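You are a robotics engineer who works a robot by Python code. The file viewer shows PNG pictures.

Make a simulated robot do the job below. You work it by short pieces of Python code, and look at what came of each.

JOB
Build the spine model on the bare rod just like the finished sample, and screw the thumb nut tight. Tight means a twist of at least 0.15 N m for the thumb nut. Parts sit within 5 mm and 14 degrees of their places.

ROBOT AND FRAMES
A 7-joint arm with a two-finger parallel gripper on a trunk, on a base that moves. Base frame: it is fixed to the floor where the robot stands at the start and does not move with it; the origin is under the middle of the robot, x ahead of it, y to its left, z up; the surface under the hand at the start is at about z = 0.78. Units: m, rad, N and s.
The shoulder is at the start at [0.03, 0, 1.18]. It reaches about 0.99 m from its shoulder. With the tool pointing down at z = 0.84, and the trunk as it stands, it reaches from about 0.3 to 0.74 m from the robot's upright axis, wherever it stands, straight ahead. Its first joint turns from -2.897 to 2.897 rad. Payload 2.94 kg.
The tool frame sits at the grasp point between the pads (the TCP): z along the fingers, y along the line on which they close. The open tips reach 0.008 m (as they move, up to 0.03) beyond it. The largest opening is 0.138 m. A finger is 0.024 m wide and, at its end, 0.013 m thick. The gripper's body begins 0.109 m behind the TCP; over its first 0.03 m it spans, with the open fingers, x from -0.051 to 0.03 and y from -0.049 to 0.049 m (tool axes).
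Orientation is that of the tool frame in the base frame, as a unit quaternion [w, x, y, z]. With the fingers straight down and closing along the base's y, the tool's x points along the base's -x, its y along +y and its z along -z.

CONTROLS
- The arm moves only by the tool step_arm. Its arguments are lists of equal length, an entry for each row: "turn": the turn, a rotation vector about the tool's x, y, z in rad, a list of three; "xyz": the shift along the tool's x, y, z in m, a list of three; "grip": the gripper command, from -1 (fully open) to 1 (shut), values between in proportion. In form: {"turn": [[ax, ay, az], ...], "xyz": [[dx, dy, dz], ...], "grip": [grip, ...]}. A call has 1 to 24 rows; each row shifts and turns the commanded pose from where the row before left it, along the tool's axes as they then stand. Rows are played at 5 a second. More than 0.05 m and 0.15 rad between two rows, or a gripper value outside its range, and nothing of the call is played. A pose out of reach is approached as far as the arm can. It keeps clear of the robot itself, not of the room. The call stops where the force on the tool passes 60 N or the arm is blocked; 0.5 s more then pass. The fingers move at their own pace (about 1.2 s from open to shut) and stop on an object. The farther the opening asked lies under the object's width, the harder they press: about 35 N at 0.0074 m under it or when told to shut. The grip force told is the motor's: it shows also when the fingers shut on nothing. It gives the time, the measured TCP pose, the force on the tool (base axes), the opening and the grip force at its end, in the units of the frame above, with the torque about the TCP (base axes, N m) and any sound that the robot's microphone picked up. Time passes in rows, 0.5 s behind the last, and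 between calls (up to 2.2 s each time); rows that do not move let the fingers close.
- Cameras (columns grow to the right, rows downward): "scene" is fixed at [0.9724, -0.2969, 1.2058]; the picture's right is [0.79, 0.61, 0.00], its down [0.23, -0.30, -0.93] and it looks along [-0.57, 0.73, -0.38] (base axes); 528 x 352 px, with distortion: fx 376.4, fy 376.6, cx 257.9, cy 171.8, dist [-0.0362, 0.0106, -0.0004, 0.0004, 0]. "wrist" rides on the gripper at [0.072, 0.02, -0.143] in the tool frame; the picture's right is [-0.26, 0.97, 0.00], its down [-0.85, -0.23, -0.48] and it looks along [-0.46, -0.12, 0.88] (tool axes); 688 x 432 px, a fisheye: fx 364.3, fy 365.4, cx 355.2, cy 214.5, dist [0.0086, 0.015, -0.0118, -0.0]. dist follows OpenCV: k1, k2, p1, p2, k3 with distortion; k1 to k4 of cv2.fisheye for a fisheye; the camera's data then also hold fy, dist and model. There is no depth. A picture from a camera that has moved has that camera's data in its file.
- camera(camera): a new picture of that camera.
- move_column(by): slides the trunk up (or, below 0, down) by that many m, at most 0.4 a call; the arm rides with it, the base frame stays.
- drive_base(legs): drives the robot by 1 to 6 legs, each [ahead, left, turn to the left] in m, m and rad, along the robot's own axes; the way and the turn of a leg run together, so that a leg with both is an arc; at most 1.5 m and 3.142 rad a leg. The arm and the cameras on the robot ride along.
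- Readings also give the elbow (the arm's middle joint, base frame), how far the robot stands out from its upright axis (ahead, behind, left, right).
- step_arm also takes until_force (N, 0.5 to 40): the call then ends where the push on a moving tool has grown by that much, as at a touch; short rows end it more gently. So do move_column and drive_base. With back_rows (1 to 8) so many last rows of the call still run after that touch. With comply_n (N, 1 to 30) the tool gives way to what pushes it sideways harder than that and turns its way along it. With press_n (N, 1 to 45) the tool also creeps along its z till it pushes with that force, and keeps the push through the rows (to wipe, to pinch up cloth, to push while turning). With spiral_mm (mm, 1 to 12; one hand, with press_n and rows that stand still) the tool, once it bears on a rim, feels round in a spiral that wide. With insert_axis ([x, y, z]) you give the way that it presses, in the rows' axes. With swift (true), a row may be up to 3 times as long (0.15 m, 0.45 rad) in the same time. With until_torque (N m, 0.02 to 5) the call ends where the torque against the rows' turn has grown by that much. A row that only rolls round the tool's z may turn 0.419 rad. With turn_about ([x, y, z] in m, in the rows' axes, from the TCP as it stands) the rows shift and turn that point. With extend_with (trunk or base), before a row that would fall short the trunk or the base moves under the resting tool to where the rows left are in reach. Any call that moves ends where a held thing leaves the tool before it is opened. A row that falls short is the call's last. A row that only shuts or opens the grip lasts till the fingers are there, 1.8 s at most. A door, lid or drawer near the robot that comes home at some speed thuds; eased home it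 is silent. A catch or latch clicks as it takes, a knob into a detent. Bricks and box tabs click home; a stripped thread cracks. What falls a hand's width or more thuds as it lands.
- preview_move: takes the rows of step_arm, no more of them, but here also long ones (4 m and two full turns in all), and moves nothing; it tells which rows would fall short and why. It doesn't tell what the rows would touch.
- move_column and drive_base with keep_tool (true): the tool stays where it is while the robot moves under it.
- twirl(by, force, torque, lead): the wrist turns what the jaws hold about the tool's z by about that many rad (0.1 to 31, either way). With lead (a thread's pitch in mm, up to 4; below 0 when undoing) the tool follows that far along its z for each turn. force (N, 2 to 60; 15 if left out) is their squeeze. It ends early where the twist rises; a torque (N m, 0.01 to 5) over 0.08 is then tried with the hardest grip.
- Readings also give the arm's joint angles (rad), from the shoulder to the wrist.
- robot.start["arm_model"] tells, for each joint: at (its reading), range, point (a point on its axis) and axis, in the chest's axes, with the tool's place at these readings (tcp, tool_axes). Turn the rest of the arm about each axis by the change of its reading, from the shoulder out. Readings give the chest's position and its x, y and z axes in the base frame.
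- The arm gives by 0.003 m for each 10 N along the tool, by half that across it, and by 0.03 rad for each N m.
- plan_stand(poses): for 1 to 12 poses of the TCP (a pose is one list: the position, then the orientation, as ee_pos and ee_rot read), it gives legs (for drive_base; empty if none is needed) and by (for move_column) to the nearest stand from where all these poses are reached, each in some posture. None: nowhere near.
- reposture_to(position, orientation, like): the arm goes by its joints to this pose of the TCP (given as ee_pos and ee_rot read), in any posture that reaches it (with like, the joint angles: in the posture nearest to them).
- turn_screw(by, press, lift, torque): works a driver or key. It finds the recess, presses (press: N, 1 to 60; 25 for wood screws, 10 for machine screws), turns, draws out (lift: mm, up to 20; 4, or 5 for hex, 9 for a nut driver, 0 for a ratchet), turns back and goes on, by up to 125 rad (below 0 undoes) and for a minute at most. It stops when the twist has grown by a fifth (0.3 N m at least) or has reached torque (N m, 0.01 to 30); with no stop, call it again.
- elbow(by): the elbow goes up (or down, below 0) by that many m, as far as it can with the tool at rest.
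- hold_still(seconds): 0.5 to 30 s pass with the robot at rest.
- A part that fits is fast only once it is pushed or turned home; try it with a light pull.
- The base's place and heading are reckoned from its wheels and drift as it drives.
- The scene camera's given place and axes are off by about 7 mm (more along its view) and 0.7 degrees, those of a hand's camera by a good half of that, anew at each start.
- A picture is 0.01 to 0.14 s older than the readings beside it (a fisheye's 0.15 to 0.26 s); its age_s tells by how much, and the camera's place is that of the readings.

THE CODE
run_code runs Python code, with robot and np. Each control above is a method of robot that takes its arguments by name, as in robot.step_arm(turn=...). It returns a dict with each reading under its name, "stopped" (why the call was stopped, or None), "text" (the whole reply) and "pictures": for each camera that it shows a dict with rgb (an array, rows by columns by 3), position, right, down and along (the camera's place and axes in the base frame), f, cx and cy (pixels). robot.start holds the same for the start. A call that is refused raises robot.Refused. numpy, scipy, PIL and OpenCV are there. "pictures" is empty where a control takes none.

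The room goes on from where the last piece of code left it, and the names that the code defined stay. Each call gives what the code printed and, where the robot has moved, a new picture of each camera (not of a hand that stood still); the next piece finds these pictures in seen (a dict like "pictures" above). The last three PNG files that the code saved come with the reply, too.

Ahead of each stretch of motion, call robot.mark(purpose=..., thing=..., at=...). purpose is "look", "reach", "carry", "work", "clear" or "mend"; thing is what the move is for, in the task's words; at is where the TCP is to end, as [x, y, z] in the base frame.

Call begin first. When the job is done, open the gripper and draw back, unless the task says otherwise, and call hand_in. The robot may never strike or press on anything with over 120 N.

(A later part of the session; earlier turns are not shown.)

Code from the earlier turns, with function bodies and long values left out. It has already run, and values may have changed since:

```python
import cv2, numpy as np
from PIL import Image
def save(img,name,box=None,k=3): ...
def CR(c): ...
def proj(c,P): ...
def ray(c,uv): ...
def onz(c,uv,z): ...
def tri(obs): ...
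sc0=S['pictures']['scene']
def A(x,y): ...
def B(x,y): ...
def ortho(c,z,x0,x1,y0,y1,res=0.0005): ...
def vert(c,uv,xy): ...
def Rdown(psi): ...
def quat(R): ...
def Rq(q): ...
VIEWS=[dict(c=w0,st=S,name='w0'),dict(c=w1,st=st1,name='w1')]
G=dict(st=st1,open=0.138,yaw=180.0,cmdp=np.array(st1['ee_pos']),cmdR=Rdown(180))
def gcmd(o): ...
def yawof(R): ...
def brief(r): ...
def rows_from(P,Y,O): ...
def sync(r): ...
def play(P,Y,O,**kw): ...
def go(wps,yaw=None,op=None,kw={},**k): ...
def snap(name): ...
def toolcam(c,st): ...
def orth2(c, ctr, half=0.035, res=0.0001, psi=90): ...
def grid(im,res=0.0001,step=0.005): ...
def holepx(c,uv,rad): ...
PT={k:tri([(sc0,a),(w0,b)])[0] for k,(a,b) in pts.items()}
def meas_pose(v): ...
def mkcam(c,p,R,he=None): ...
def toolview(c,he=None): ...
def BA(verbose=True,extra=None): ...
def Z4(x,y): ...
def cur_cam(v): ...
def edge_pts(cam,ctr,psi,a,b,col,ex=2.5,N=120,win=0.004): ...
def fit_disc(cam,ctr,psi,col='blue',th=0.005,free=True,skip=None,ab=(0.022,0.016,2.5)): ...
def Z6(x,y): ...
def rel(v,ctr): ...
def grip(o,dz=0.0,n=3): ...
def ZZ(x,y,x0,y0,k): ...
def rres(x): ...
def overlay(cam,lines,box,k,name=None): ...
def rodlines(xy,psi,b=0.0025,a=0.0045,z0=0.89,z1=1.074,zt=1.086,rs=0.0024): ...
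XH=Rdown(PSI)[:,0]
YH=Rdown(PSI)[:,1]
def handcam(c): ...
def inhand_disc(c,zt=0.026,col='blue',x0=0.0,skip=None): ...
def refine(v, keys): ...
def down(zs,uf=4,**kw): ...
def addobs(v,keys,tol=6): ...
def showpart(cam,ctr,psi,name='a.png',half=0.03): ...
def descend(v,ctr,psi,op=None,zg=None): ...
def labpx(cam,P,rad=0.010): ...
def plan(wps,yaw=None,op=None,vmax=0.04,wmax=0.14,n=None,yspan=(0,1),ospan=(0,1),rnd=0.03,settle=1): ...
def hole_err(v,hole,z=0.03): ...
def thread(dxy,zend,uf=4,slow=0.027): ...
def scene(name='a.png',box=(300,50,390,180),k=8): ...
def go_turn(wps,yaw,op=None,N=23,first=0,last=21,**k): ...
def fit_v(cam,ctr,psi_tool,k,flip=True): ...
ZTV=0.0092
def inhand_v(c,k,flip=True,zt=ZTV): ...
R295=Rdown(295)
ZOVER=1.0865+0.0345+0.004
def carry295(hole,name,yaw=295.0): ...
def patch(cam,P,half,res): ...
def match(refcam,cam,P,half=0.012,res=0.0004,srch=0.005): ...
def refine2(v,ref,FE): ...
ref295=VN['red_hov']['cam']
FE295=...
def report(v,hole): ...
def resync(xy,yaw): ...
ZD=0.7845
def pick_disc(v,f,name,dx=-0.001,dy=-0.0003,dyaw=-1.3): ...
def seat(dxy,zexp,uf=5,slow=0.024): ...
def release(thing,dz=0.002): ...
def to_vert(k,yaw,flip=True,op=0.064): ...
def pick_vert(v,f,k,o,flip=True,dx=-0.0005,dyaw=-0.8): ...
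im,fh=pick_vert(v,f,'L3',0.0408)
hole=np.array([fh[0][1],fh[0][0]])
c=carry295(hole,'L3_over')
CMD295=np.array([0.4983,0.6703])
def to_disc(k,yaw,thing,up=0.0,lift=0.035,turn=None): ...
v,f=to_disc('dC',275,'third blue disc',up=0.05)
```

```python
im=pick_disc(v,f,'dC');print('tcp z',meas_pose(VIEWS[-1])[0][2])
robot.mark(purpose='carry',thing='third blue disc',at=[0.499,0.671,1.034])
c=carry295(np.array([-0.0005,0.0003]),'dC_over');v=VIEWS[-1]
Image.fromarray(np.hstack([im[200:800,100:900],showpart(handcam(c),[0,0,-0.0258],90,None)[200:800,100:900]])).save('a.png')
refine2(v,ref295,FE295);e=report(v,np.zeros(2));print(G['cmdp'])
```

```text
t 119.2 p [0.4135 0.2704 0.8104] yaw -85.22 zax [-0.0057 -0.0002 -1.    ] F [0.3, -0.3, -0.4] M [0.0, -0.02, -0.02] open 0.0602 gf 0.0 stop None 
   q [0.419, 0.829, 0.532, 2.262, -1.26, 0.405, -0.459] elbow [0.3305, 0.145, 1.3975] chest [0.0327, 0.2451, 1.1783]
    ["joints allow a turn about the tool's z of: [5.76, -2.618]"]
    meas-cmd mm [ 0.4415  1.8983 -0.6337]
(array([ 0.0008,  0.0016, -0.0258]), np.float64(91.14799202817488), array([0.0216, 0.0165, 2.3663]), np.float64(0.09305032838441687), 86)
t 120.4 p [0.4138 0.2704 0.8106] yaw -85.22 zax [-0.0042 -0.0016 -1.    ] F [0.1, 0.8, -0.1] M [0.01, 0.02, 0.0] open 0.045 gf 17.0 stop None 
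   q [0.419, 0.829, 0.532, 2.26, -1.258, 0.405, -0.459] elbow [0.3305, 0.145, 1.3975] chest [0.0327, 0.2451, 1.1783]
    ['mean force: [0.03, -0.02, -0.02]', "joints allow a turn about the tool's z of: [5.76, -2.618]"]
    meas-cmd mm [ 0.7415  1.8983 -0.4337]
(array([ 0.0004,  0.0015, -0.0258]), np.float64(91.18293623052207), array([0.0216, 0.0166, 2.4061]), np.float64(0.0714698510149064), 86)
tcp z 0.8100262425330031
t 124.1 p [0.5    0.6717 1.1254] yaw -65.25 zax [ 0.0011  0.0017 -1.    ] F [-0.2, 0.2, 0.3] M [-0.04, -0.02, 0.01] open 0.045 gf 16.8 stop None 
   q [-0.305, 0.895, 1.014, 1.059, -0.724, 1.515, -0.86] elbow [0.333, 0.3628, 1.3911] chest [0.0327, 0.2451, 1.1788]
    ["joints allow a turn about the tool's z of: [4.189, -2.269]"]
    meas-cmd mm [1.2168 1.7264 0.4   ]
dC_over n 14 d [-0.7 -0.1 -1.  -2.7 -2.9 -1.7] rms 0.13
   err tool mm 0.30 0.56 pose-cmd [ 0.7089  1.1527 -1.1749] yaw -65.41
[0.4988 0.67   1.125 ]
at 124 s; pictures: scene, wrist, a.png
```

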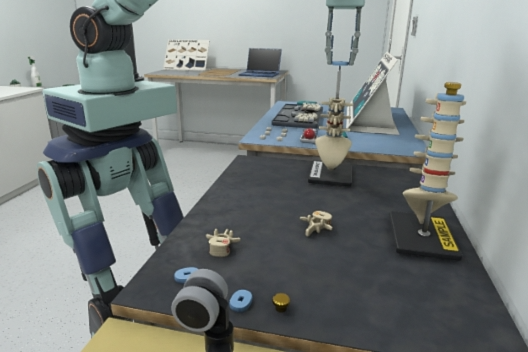

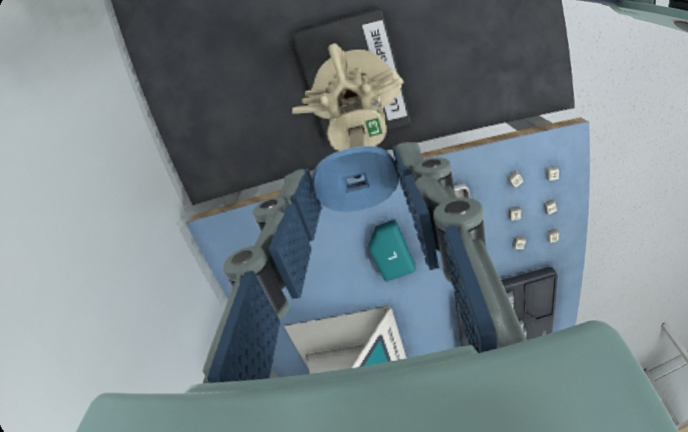

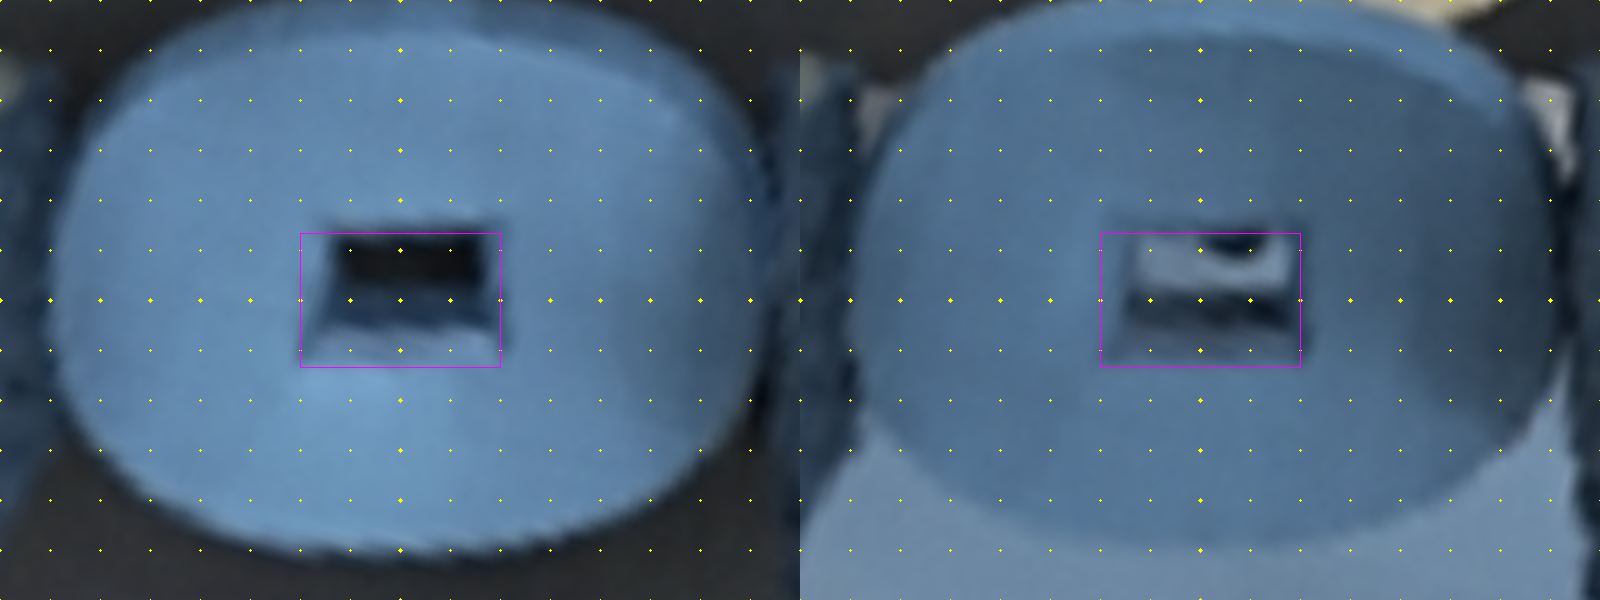

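```python
r=seat(R295@np.array([-0.001,0.0001,0]),1.032)
scene();
```

```text
t 129.9 p [0.4981 0.6709 1.0332] yaw -65.25 zax [ 0.0011  0.0017 -1.    ] F [0.1, 0.1, 0.6] M [-0.02, -0.03, 0.01] open 0.045 gf 16.7 stop stopped in row 23: the force on the tool changed by as much as was asked; the commanded pose now lies on the row's line, as far along as the tool got 
   q [-0.276, 0.972, 0.974, 1.216, -0.778, 1.328, -0.801] elbow [0.3525, 0.3541, 1.364] chest [0.0325, 0.2452, 1.178]
    ["joints allow a turn about the tool's z of: [4.538, -2.269]", "stopped in row 23: the force on the tool changed by as much as was asked; the commanded pose now lies on the row's line, as far along as the tool got"]
    meas-cmd mm [0. 0. 0.]
cmd [0.4983 0.6708 1.0329]
at 130 s; pictures: scene, wrist, a.png
```

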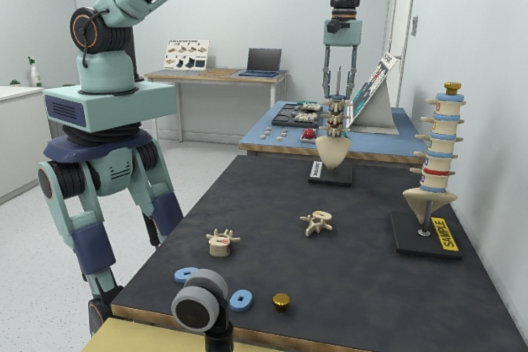

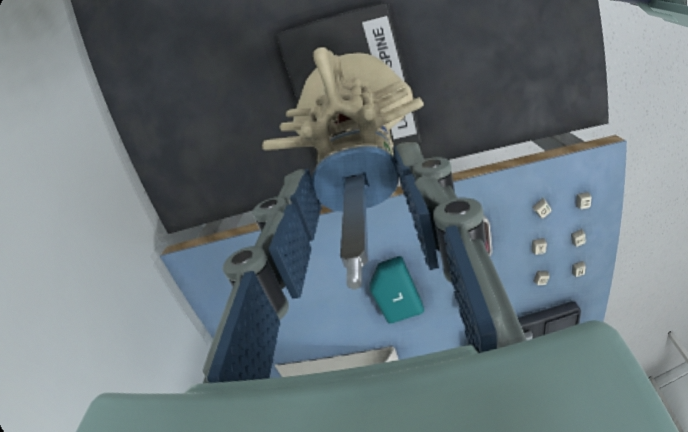

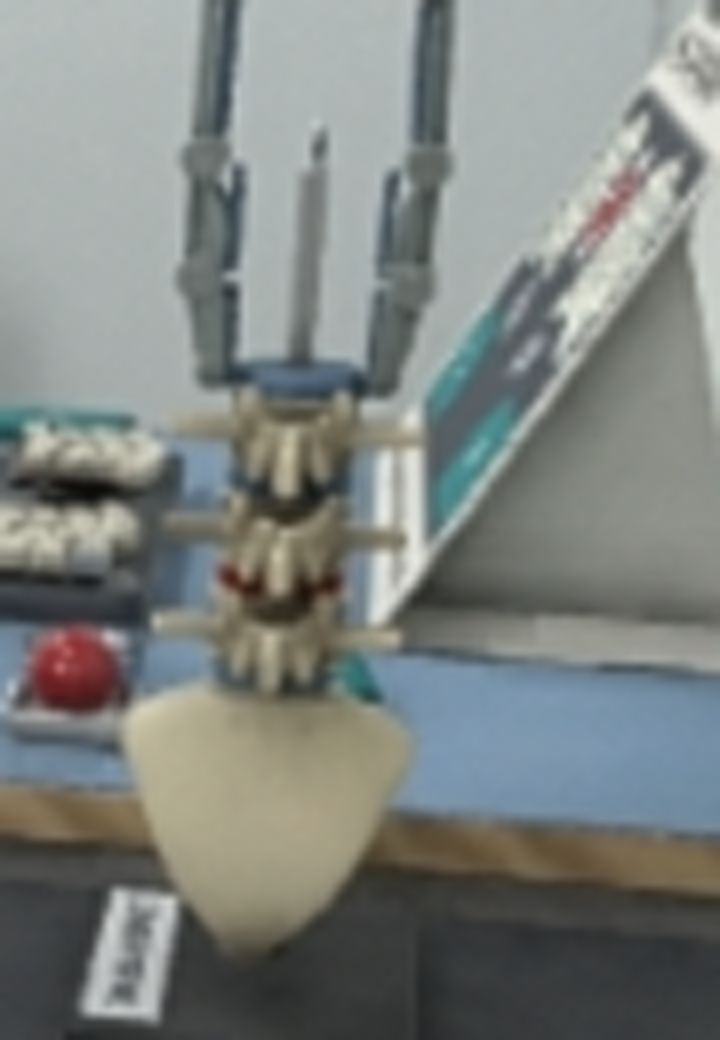

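```python
release('third blue disc',0.001)
v,f=to_vert('L2',270,op=0.062)
```

```text
t 130.6 p [0.4985 0.6711 1.0332] yaw -65.25 zax [ 0.0011  0.0017 -1.    ] F [0.5, 0.2, 0.7] M [0.03, -0.01, 0.01] open 0.0599 gf 0.1 stop None 
   q [-0.276, 0.972, 0.974, 1.213, -0.778, 1.328, -0.801] elbow [0.3525, 0.3541, 1.364] chest [0.0326, 0.2452, 1.1781]
    ["joints allow a turn about the tool's z of: [4.538, -2.269]"]
    meas-cmd mm [ 0.23    0.2623 -0.7   ]
t 133.7 p [0.6289 0.3787 0.8524] yaw -90.40 zax [ 0.0014  0.0014 -1.    ] F [-0.3, -1.0, 0.1] M [-0.03, -0.01, 0.0] open 0.0605 gf 0.1 stop None 
   q [0.223, 1.117, 0.74, 1.428, -0.855, 0.934, -0.806] elbow [0.3936, 0.1928, 1.3147] chest [0.0325, 0.2459, 1.1793]
    ["joints allow a turn about the tool's z of: [4.887, -2.269]"]
    meas-cmd mm [ 1.0089  0.8441 -0.6   ]
(array([0.6299, 0.379 , 0.8012]), np.float64(271.84148954381885), array([0.0211, 0.016 , 2.4164]), np.float64(0.06252359904360714), 82) [-0.0003 -0.0013  0.0512]
at 134 s; pictures: scene, wrist, a.png
```

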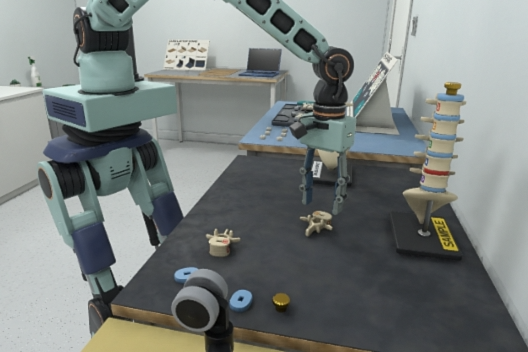

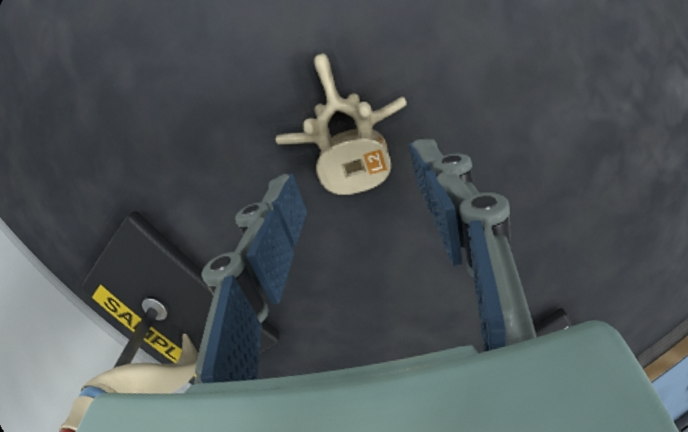

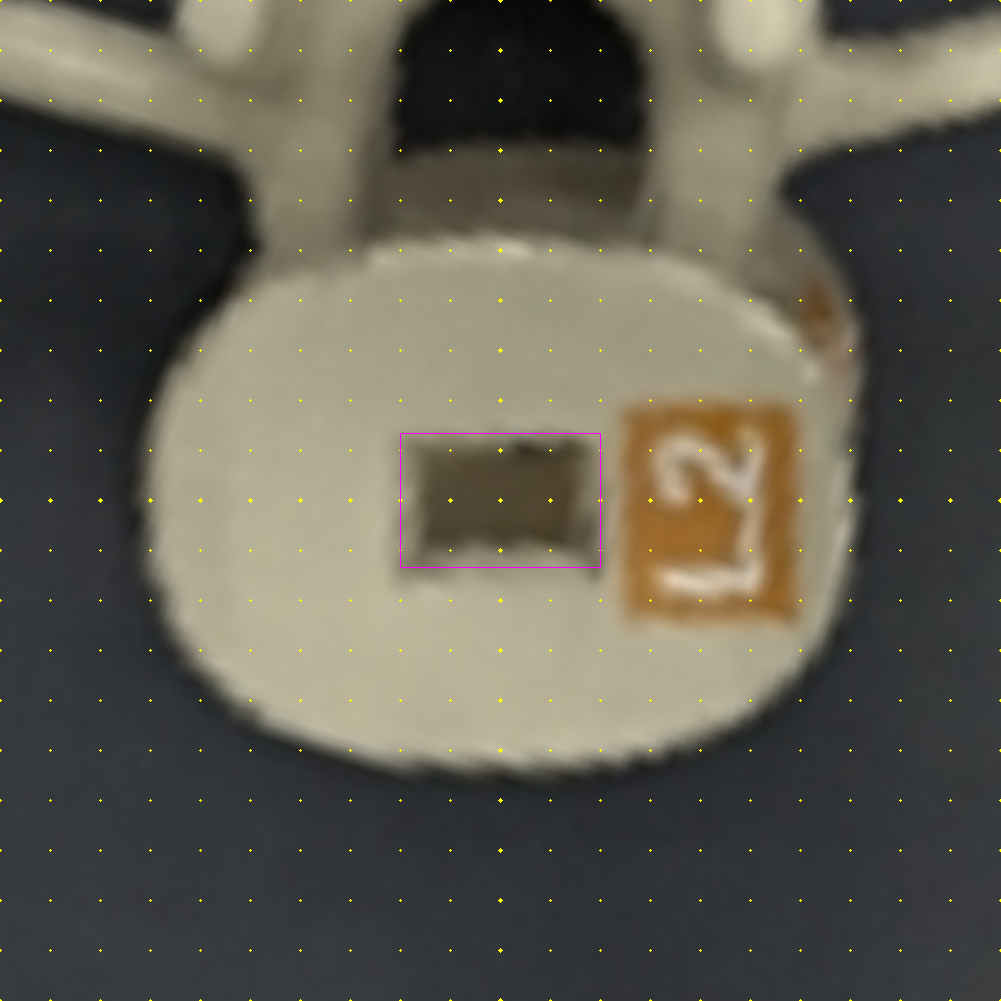

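```python
im,fh=pick_vert(v,f,'L2',0.0385)
robot.mark(purpose='carry',thing='vertebra L2',at=[0.499,0.671,1.043])
hole=np.array([fh[0][1],fh[0][0]])
c=carry295(hole,'L2_over');v=VIEWS[-1]
Image.fromarray(np.hstack([im[200:800,100:900],showpart(handcam(c),[0,0,-ZTV],90,None)[200:800,100:900]])).save('a.png')
refine2(v,ref295,FE295);e=report(v,np.zeros(2));print(hole,G['cmdp'])
```

```text
t 134.9 p [0.6295 0.3792 0.8101] yaw -88.87 zax [-0.0014  0.0014 -1.    ] F [0.5, -0.6, 0.1] M [-0.02, -0.01, -0.01] open 0.0605 gf 0.0 stop None 
   q [0.204, 1.201, 0.721, 1.389, -0.904, 0.899, -0.817] elbow [0.4069, 0.1989, 1.2832] chest [0.0332, 0.2451, 1.1775]
    ["joints allow a turn about the tool's z of: [4.887, -2.269]"]
    meas-cmd mm [ 0.3126  0.4513 -0.897 ]
(array([-0.0005,  0.0016, -0.0092]), np.float64(90.83776812709809), array([0.0207, 0.0159, 2.4198]), np.float64(0.08301663720503415), 83)
t 136.1 p [0.6296 0.3793 0.8101] yaw -88.87 zax [-0.0014  0.0014 -1.    ] F [0.4, 0.2, 0.4] M [0.01, 0.0, 0.0] open 0.0427 gf 12.4 stop None 
   q [0.204, 1.201, 0.721, 1.388, -0.904, 0.899, -0.817] elbow [0.4069, 0.1989, 1.2832] chest [0.0332, 0.2451, 1.1775]
    ['mean force: [0.0, 0.14, -0.04]', "joints allow a turn about the tool's z of: [4.887, -2.269]"]
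    meas-cmd mm [ 0.4126  0.5513 -0.897 ]
(array([ 0.0001,  0.001 , -0.0092]), np.float64(90.20644188584153), array([0.0204, 0.0157, 2.5004]), np.float64(0.09445141096972016), 80) tcp z 0.8106026672322263
t 139.7 p [0.5008 0.6728 1.1256] yaw -65.35 zax [-0.0017  0.0011 -1.    ] F [0.3, -0.2, 0.2] M [0.0, -0.03, 0.02] open 0.0427 gf 13.3 stop None 
   q [-0.312, 0.894, 1.007, 1.049, -0.719, 1.52, -0.864] elbow [0.3334, 0.3637, 1.3896] chest [0.0332, 0.2451, 1.1773]
    ["joints allow a turn about the tool's z of: [4.189, -2.269]"]
    meas-cmd mm [2.8361 1.5692 0.6   ]
L2_over n 13 d [-0.6 -0.1 -1.5 -2.2 -1.6 -1.8] rms 0.14
   err tool mm 1.52 1.35 pose-cmd [ 1.8404  1.3186 -1.1526] yaw -65.41
[0.001  0.0001] [0.498  0.6712 1.125 ]
at 140 s; pictures: scene, wrist, a.png
```

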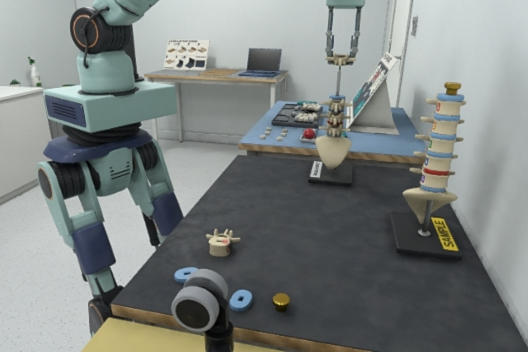

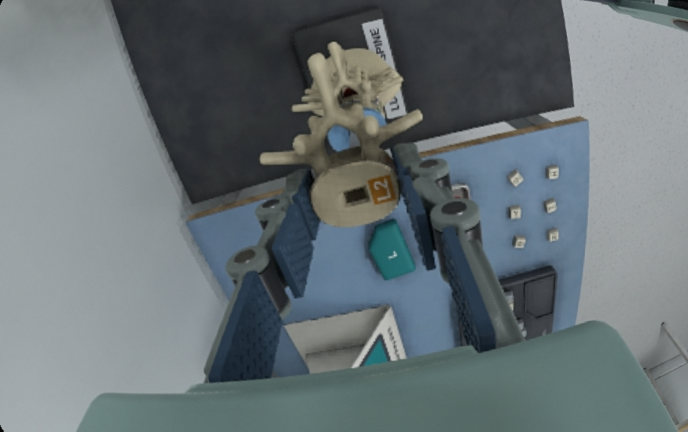

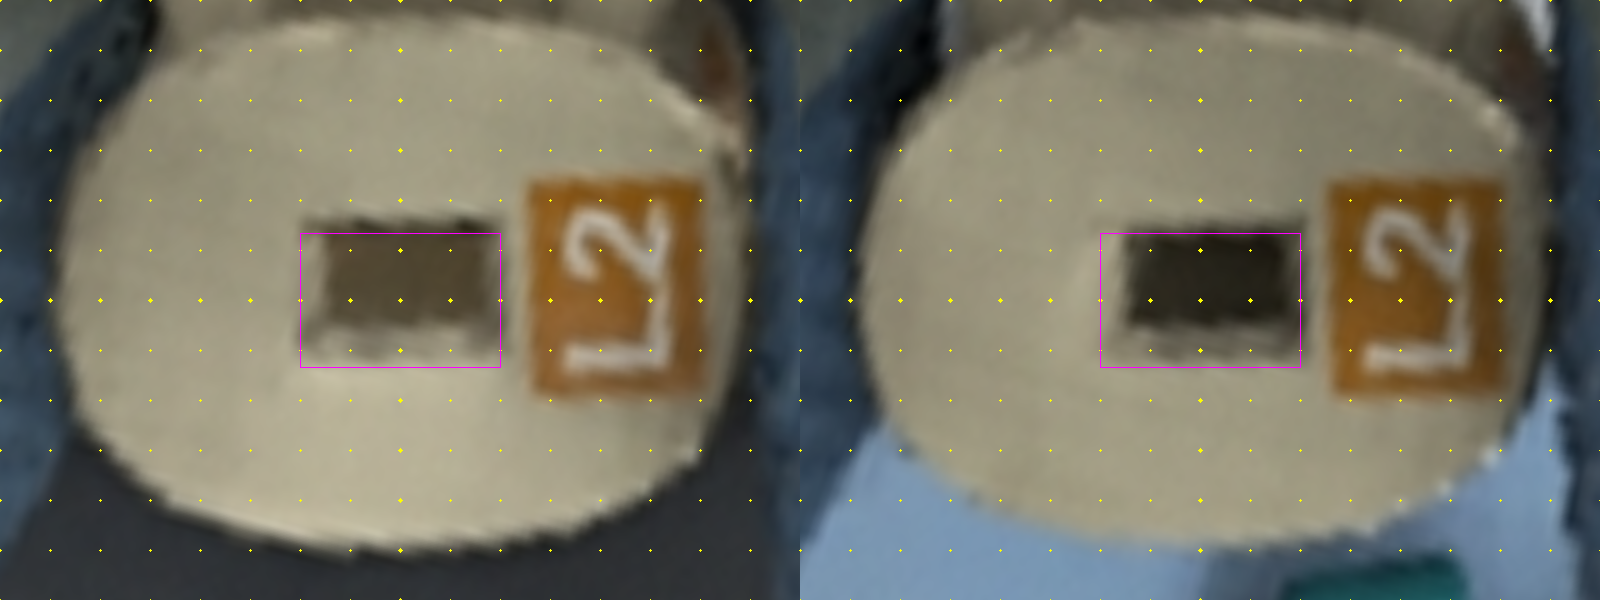

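```python
r=seat(R295@np.array([0.0002,0.0005,0]),1.0415)
scene();
```

```text
t 145.3 p [0.4988 0.6718 1.043 ] yaw -65.35 zax [-0.0006  0.0028 -1.    ] F [0.4, 0.7, 0.3] M [-0.02, 0.01, -0.01] open 0.0427 gf 13.4 stop stopped in row 24: the force on the tool changed by as much as was asked; the commanded pose now lies on the row's line, as far along as the tool got 
   q [-0.279, 0.965, 0.979, 1.199, -0.775, 1.347, -0.806] elbow [0.3504, 0.3588, 1.3692] chest [0.0331, 0.2451, 1.178]
    ["joints allow a turn about the tool's z of: [4.538, -2.269]", "stopped in row 24: the force on the tool changed by as much as was asked; the commanded pose now lies on the row's line, as far along as the tool got"]
    meas-cmd mm [0. 0. 0.]
cmd [0.4976 0.6708 1.0427]
at 145 s; pictures: scene, wrist, a.png
```

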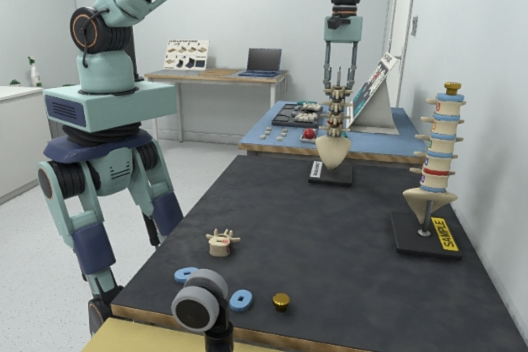

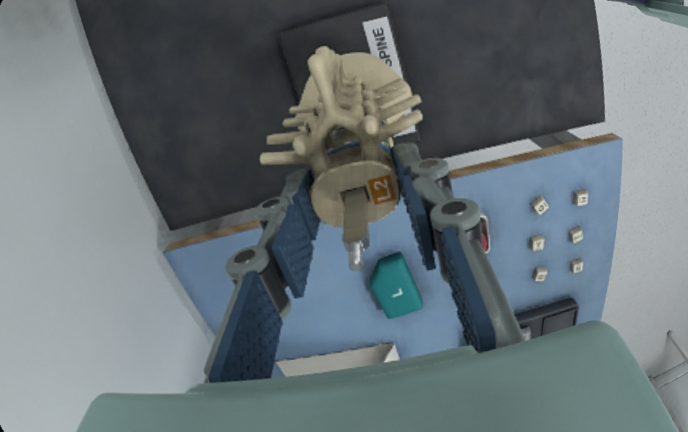

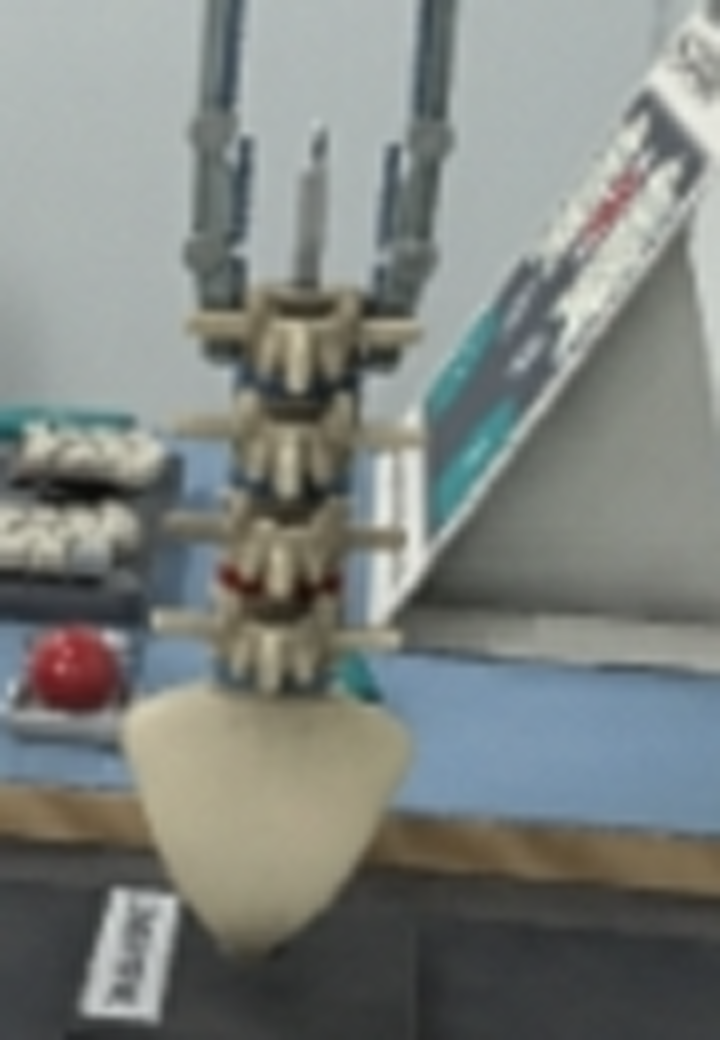

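```python
VN={v['name']:v for v in VIEWS}
rr=ray(sc0,(203,297))[0];ts=np.arange(0.25,0.61,0.05);Pc=sc0['position']+ts[:,None]*rr;print(np.c_[ts,Pc,Pc[:,:2]@XH[:2],48/376*ts])
ims=[]
for n,box in (('w0',(60,280,300,432)),('w1',(0,280,240,432))):
    cam=VN[n]['cam'];im=overlay(cam,[Pc],box,5);uv=(proj(cam,Pc)-box[:2])*5
    for t,q in zip(ts,uv): cv2.putText(im,'%.2f'%t,(int(q[0]),int(q[1])),0,0.6,(255,0,0),2)
    ims.append(im)
Image.fromarray(np.vstack(ims)).save('a.png')
```

```text
[[ 0.25    0.8301 -0.169   1.0449 -0.504   0.0319]
 [ 0.3     0.8017 -0.1434  1.0127 -0.4688  0.0383]
 [ 0.35    0.7732 -0.1178  0.9805 -0.4335  0.0447]
 [ 0.4     0.7448 -0.0922  0.9483 -0.3983  0.0511]
 [ 0.45    0.7163 -0.0666  0.9161 -0.3631  0.0574]
 [ 0.5     0.6879 -0.041   0.8839 -0.3279  0.0638]
 [ 0.55    0.6594 -0.0154  0.8518 -0.2927  0.0702]
 [ 0.6     0.631   0.0101  0.8196 -0.2575  0.0766]]
at 145 s; pictures: a.png
```

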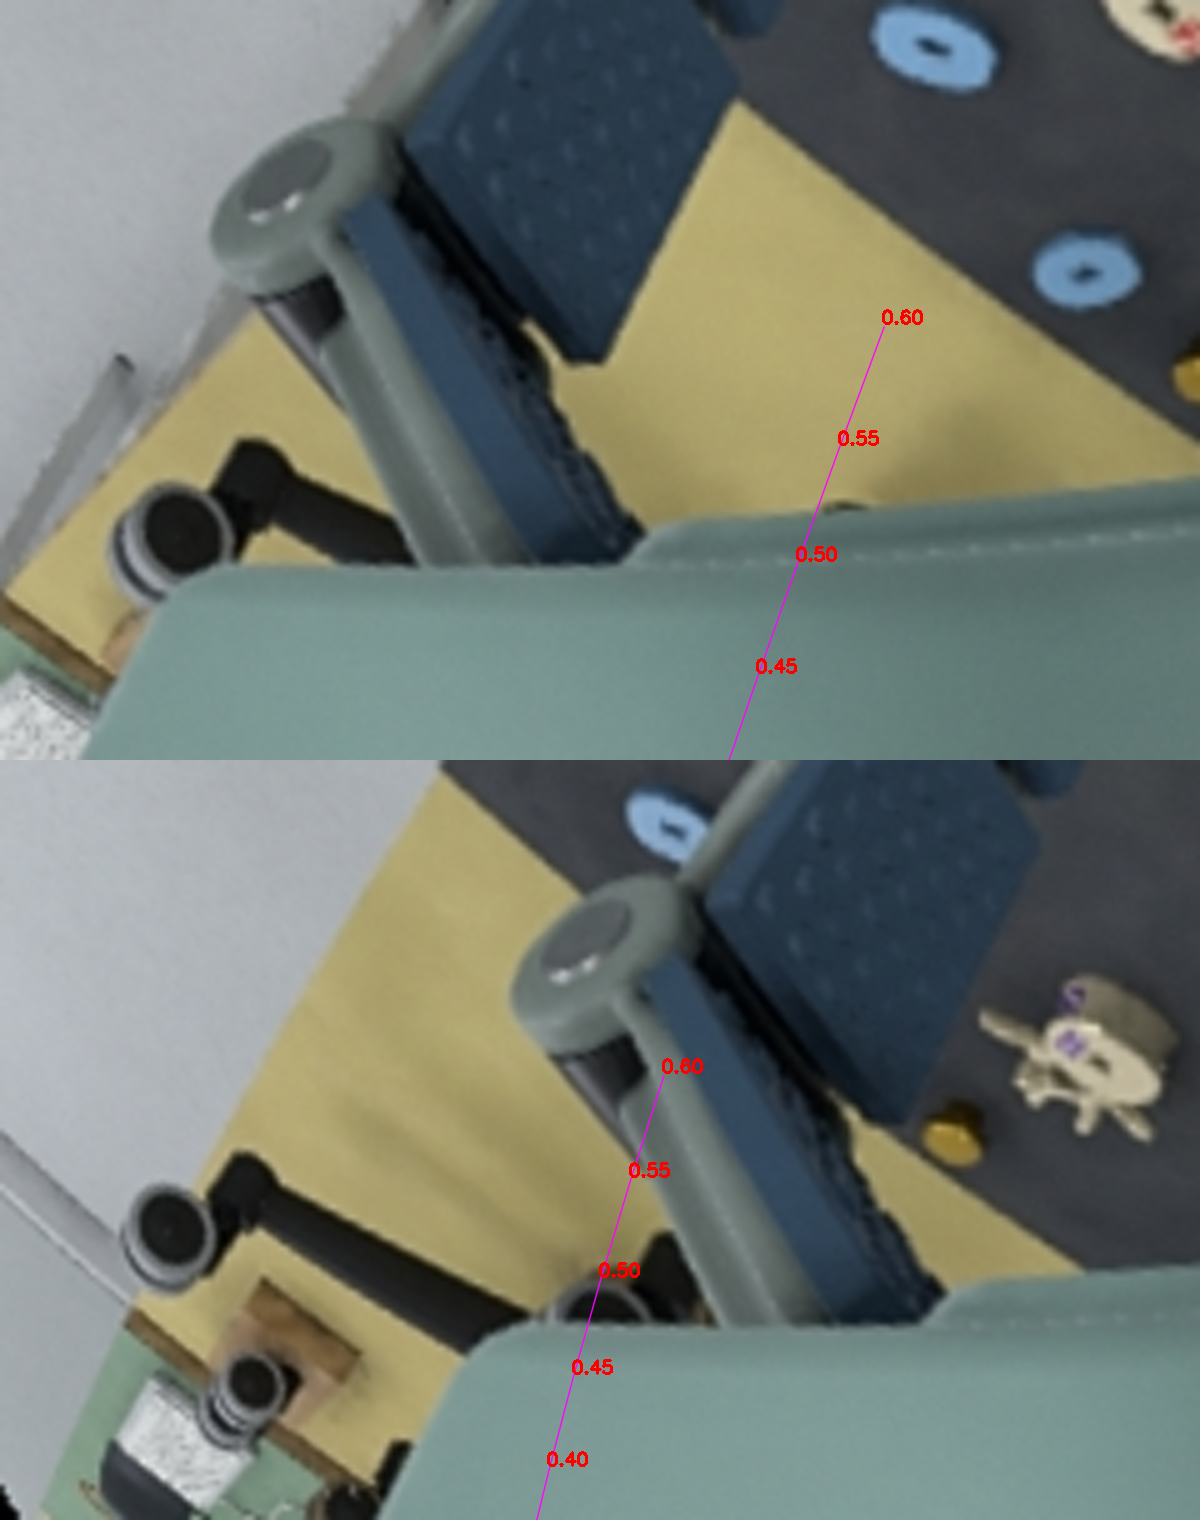

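```python
release('vertebra L2',0.001)
v,f=to_disc('dD',324,'fourth blue disc',up=0.05)
```

```text
t 146.2 p [0.4988 0.6718 1.043 ] yaw -65.35 zax [-0.0006  0.0028 -1.    ] F [0.7, -0.4, -0.3] M [0.02, -0.02, 0.01] open 0.0596 gf 0.1 stop None 
   q [-0.279, 0.965, 0.979, 1.201, -0.773, 1.347, -0.806] elbow [0.3504, 0.3588, 1.3692] chest [0.0323, 0.247, 1.179]
    ["joints allow a turn about the tool's z of: [4.363, -2.269]"]
    meas-cmd mm [ 1.2047  0.9618 -0.7   ]
t 150.5 p [0.5349 0.0672 0.8367] yaw -36.36 zax [-0.0032  0.0031 -1.    ] F [0.3, -0.3, -1.0] M [-0.01, 0.0, 0.03] open 0.0596 gf 0.0 stop None 
   q [0.995, 1.114, 0.887, 1.744, -1.114, 0.885, -2.091] elbow [0.2667, -0.0203, 1.3187] chest [0.0322, 0.247, 1.1789]
    ["joints allow a turn about the tool's z of: [6.283, -0.873]"]
    meas-cmd mm [-0.8276  0.0622 -1.3   ]
(array([0.5363, 0.0675, 0.7845]), np.float64(327.67715488948807), array([0.0221, 0.0162, 2.3548]), np.float64(0.1773795903814652), 120) [ 0.0018 -0.0008  0.0517]
at 151 s; pictures: scene, wrist, a.png
```

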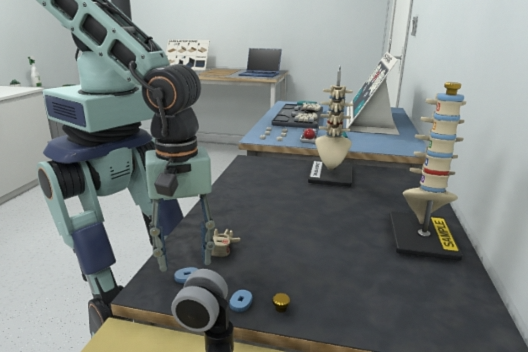

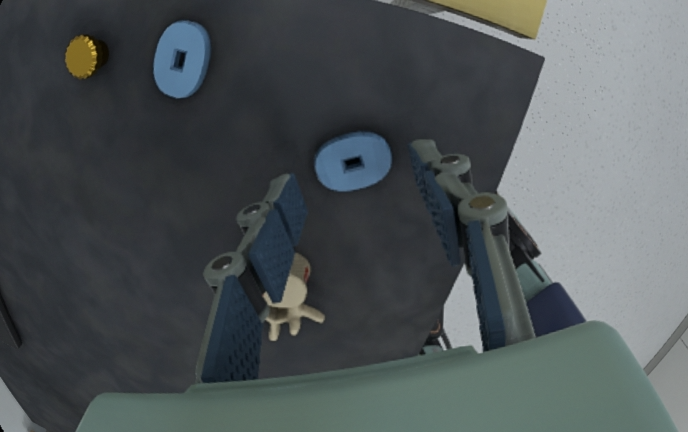

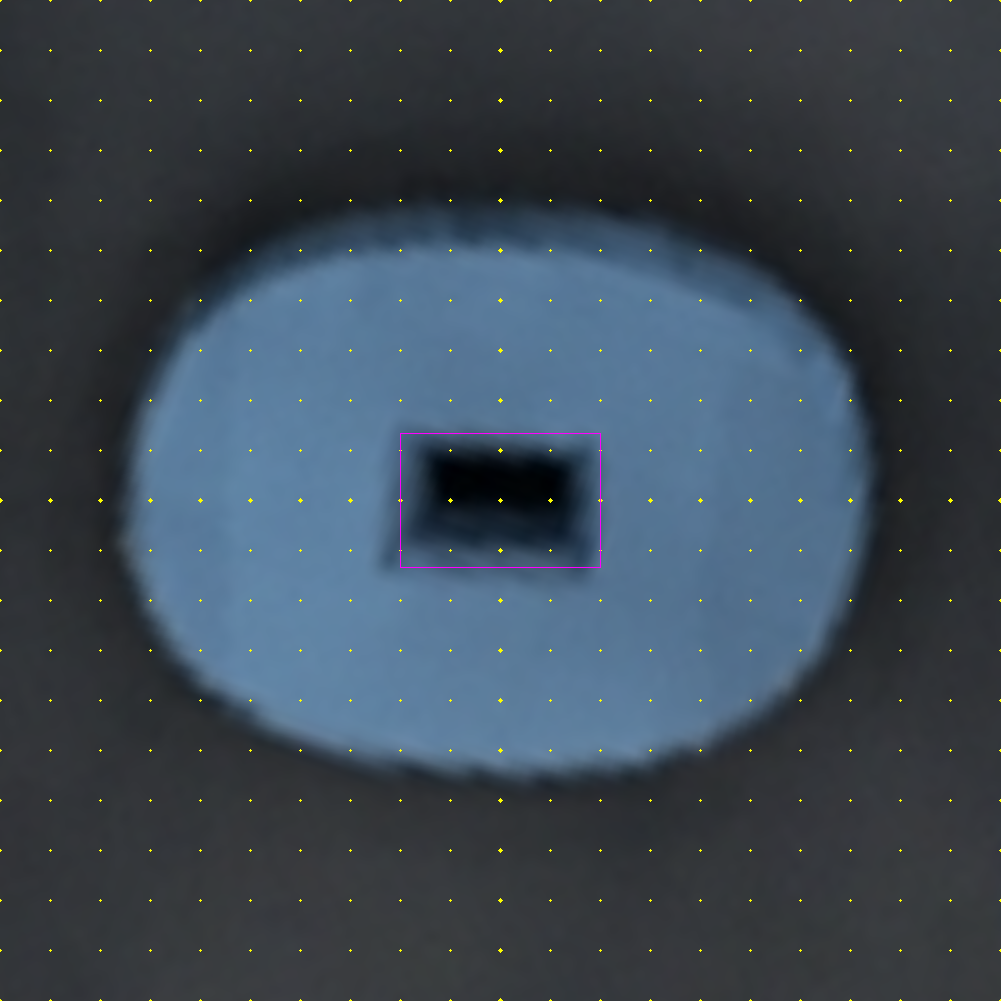

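```python
im=pick_disc(v,f,'dD',dx=-0.0004,dy=-0.0004,dyaw=-3.3);print('tcp z',meas_pose(VIEWS[-1])[0][2])
robot.mark(purpose='carry',thing='fourth blue disc',at=[0.499,0.671,1.069])
def carry(hole,name,yaw=295.0,base=None):
    base=CMD295 if base is None else base
    over=np.r_[base-(Rdown(yaw)@np.r_[hole,0])[:2],ZOVER];p0=G['cmdp'].copy()
    d=(p0-over)[:2];d/=np.linalg.norm(d);a=over+np.r_[d*0.16,0.012]
    r=go([p0+[0,0,0.07],a,over+[0,0,0.012],over],yaw=yaw,yspan=(0.08,0.8),vmax=0.046,rnd=0.06)
    return snap(name)
c=carry(np.array([-0.0002,0.0003]),'dD_over');v=VIEWS[-1]
Image.fromarray(np.hstack([im[200:800,100:900],showpart(handcam(c),[0,0,-0.0258],90,None)[200:800,100:900]])).save('a.png')
refine2(v,ref295,FE295);e=report(v,np.zeros(2));print(G['cmdp'])
```

```text
t 151.4 p [0.5348 0.0678 0.8095] yaw -36.00 zax [-0.0038  0.0012 -1.    ] F [0.7, -0.2, -0.6] M [-0.03, 0.01, 0.0] open 0.0596 gf 0.0 stop None 
   q [0.977, 1.164, 0.859, 1.723, -1.159, 0.862, -2.077] elbow [0.2779, -0.0223, 1.3014] chest [0.0323, 0.247, 1.1788]
    ["joints allow a turn about the tool's z of: [6.283, -0.873]"]
    meas-cmd mm [-2.586   0.4487 -2.6817]
(array([ 0.0001,  0.0029, -0.0258]), np.float64(91.39591828969972), array([0.0218, 0.0164, 2.3267]), np.float64(0.07719046442701519), 86)
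t 152.6 p [0.5347 0.0679 0.8097] yaw -35.38 zax [-0.0038  0.0012 -1.    ] F [-0.8, 0.4, -0.5] M [0.02, 0.01, 0.0] open 0.0446 gf 16.9 stop None 
   q [0.977, 1.164, 0.86, 1.724, -1.161, 0.862, -2.086] elbow [0.2779, -0.0223, 1.3014] chest [0.0323, 0.247, 1.1788]
    ['mean force: [-0.13, -0.27, -0.06]', "joints allow a turn about the tool's z of: [6.283, -0.873]"]
    meas-cmd mm [-2.686   0.5487 -2.4817]
(array([ 0.0005,  0.0024, -0.0258]), np.float64(90.89142234677279), array([0.0216, 0.0166, 2.4244]), np.float64(0.0787495914488762), 86)
tcp z 0.8097180053503078
t 157.0 p [0.4989 0.6709 1.123 ] yaw -65.35 zax [-0.0011 -0.0017 -1.    ] F [-0.2, 0.4, 0.2] M [0.03, 0.03, 0.03] open 0.0446 gf 17.1 stop None 
   q [-0.312, 0.888, 0.993, 1.059, -0.709, 1.51, -0.869] elbow [0.3321, 0.364, 1.3895] chest [0.0322, 0.247, 1.1788]
    ["joints allow a turn about the tool's z of: [4.189, -2.269]"]
    meas-cmd mm [ 0.2436  0.6545 -2.    ]
dD_over n 14 d [ 0.1 -0.1 -2.1 -1.9 -0.2 -1.3] rms 0.11
   err tool mm -0.16 0.43 pose-cmd [ 1.0206  0.4449 -3.7204] yaw -65.38
[0.4987 0.6702 1.125 ]
at 157 s; pictures: scene, wrist, a.png
```

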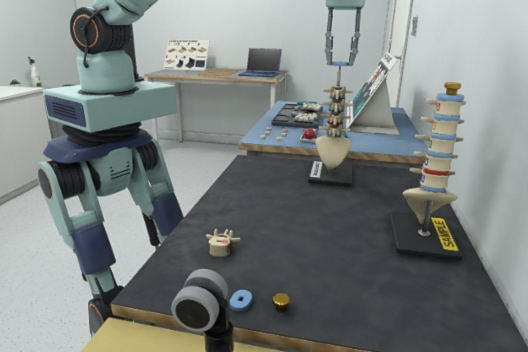

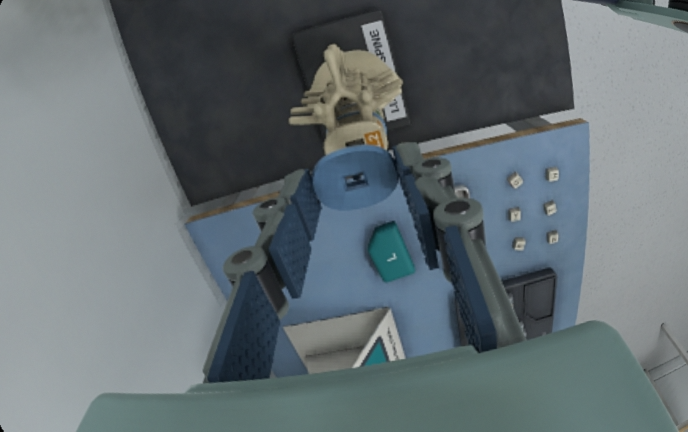

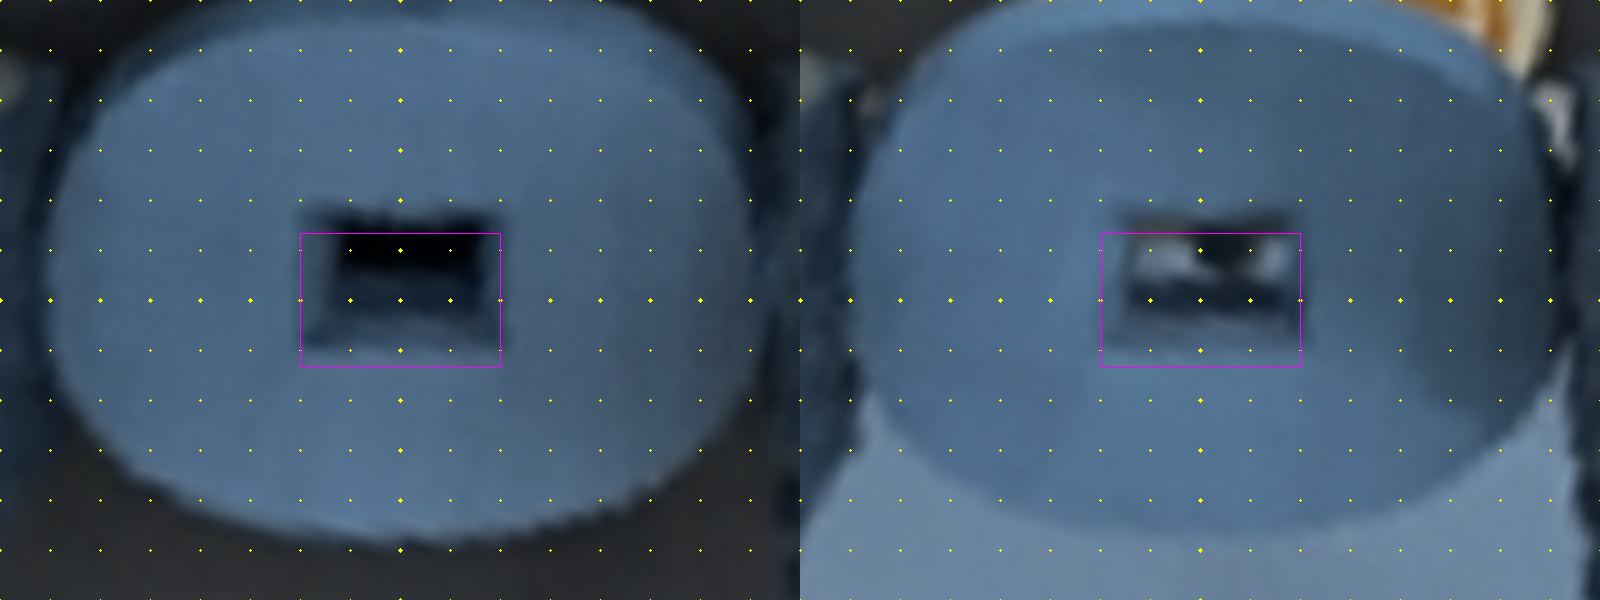

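```python
def seat(dxy,zexp,uf=5,slow=0.024):
    xy=G['cmdp'][:2]+np.array(dxy)[:2];z0=G['cmdp'][2];yaw=G['yaw'];za=zexp+0.005;z=z0-0.0005;zs=[z]
    while z-0.003>za and z0-z<slow: z-=0.003;zs.append(z)
    n=int(np.clip(np.ceil((z-za)/0.005),1,24-len(zs)-6));zs+=list(np.linspace(z,za,n+1)[1:])+list(za-0.0017*np.arange(1,7))
    P=np.array([np.r_[xy,z] for z in zs]);r=play(P,np.full(len(P),yaw),np.full(len(P),G['open']),until_force=uf)
    if r['stopped']: resync(xy,yaw)
    print('cmd',G['cmdp']);return r
r=seat(R295@np.array([-0.002,0.0001,0]),1.0685)
scene();
```

```text
t 161.7 p [0.4994 0.6727 1.0672] yaw -65.35 zax [-0.0011 -0.0017 -1.    ] F [0.7, -0.4, 0.5] M [0.02, 0.02, 0.01] open 0.0446 gf 17.1 stop stopped in row 21: the force on the tool changed by as much as was asked; the commanded pose now lies on the row's line, as far along as the tool got 
   q [-0.29, 0.939, 0.984, 1.161, -0.749, 1.396, -0.826] elbow [0.3447, 0.3587, 1.3751] chest [0.0322, 0.247, 1.179]
    ["joints allow a turn about the tool's z of: [4.189, -2.269]", "stopped in row 21: the force on the tool changed by as much as was asked; the commanded pose now lies on the row's line, as far along as the tool got"]
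    meas-cmd mm [0. 0. 0.]
cmd [0.4977 0.672  1.0669]
at 162 s; pictures: scene, wrist, a.png
```

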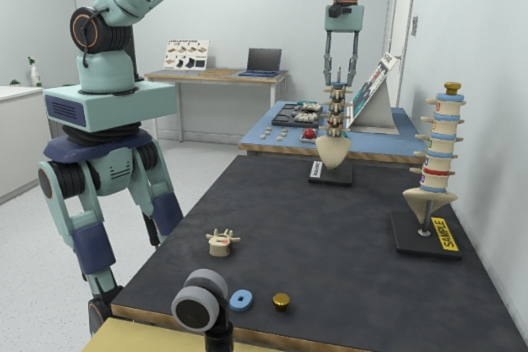

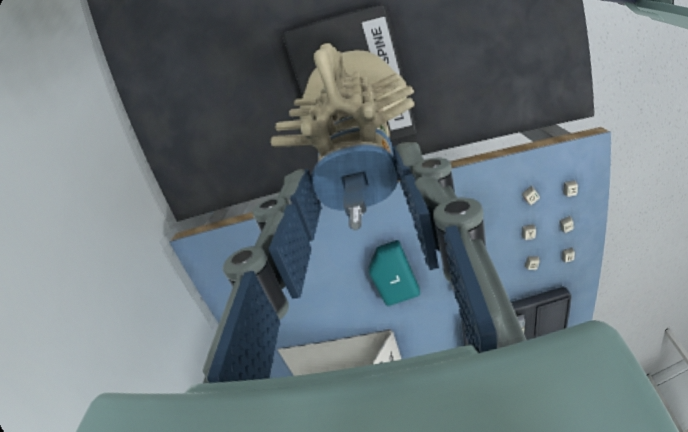

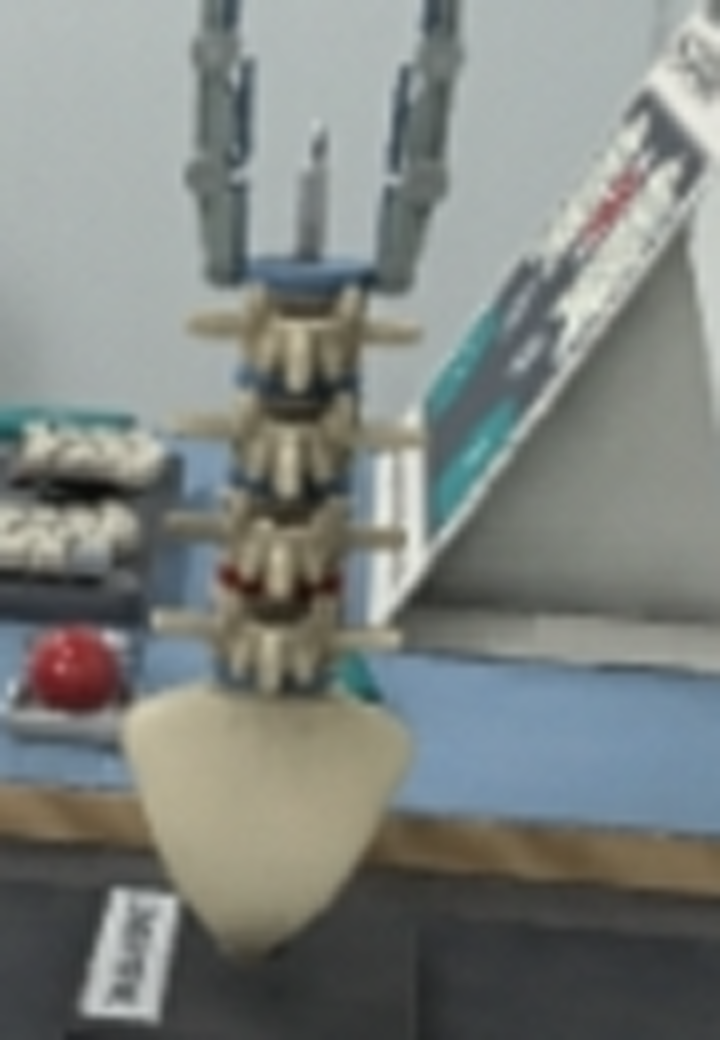

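```python
release('fourth blue disc',0.001)
v,f=to_vert('L1',295,flip=False,op=0.060)
```

```text
t 162.4 p [0.4981 0.672  1.0685] yaw -65.35 zax [-0.0011 -0.0017 -1.    ] F [0.1, -0.6, 0.3] M [-0.01, 0.01, -0.03] open 0.0597 gf 0.2 stop None 
   q [-0.29, 0.937, 0.984, 1.161, -0.749, 1.398, -0.826] elbow [0.3447, 0.3587, 1.3751] chest [0.0323, 0.247, 1.1791]
    ["joints allow a turn about the tool's z of: [4.189, -2.269]"]
    meas-cmd mm [ 0.3795 -0.0159  0.6   ]
t 166.6 p [0.5243 0.1605 0.8541] yaw -65.35 zax [-0.0011 -0.0017 -1.    ] F [0.7, -0.3, 0.2] M [-0.02, -0.01, 0.0] open 0.0601 gf 0.1 stop None 
   q [0.805, 0.967, 0.812, 1.885, -1.021, 0.777, -1.405] elbow [0.2945, 0.0397, 1.3631] chest [0.0333, 0.2452, 1.178]
    ["joints allow a turn about the tool's z of: [6.109, -1.745]"]
    meas-cmd mm [-2.6963  0.747   1.1   ]
(array([0.5272, 0.1594, 0.8012]), np.float64(297.80517408778104), array([0.0201, 0.0149, 2.4453]), np.float64(0.1035078819900499), 80) [ 0.0021 -0.0017  0.0523]
at 167 s; pictures: scene, wrist, a.png
```

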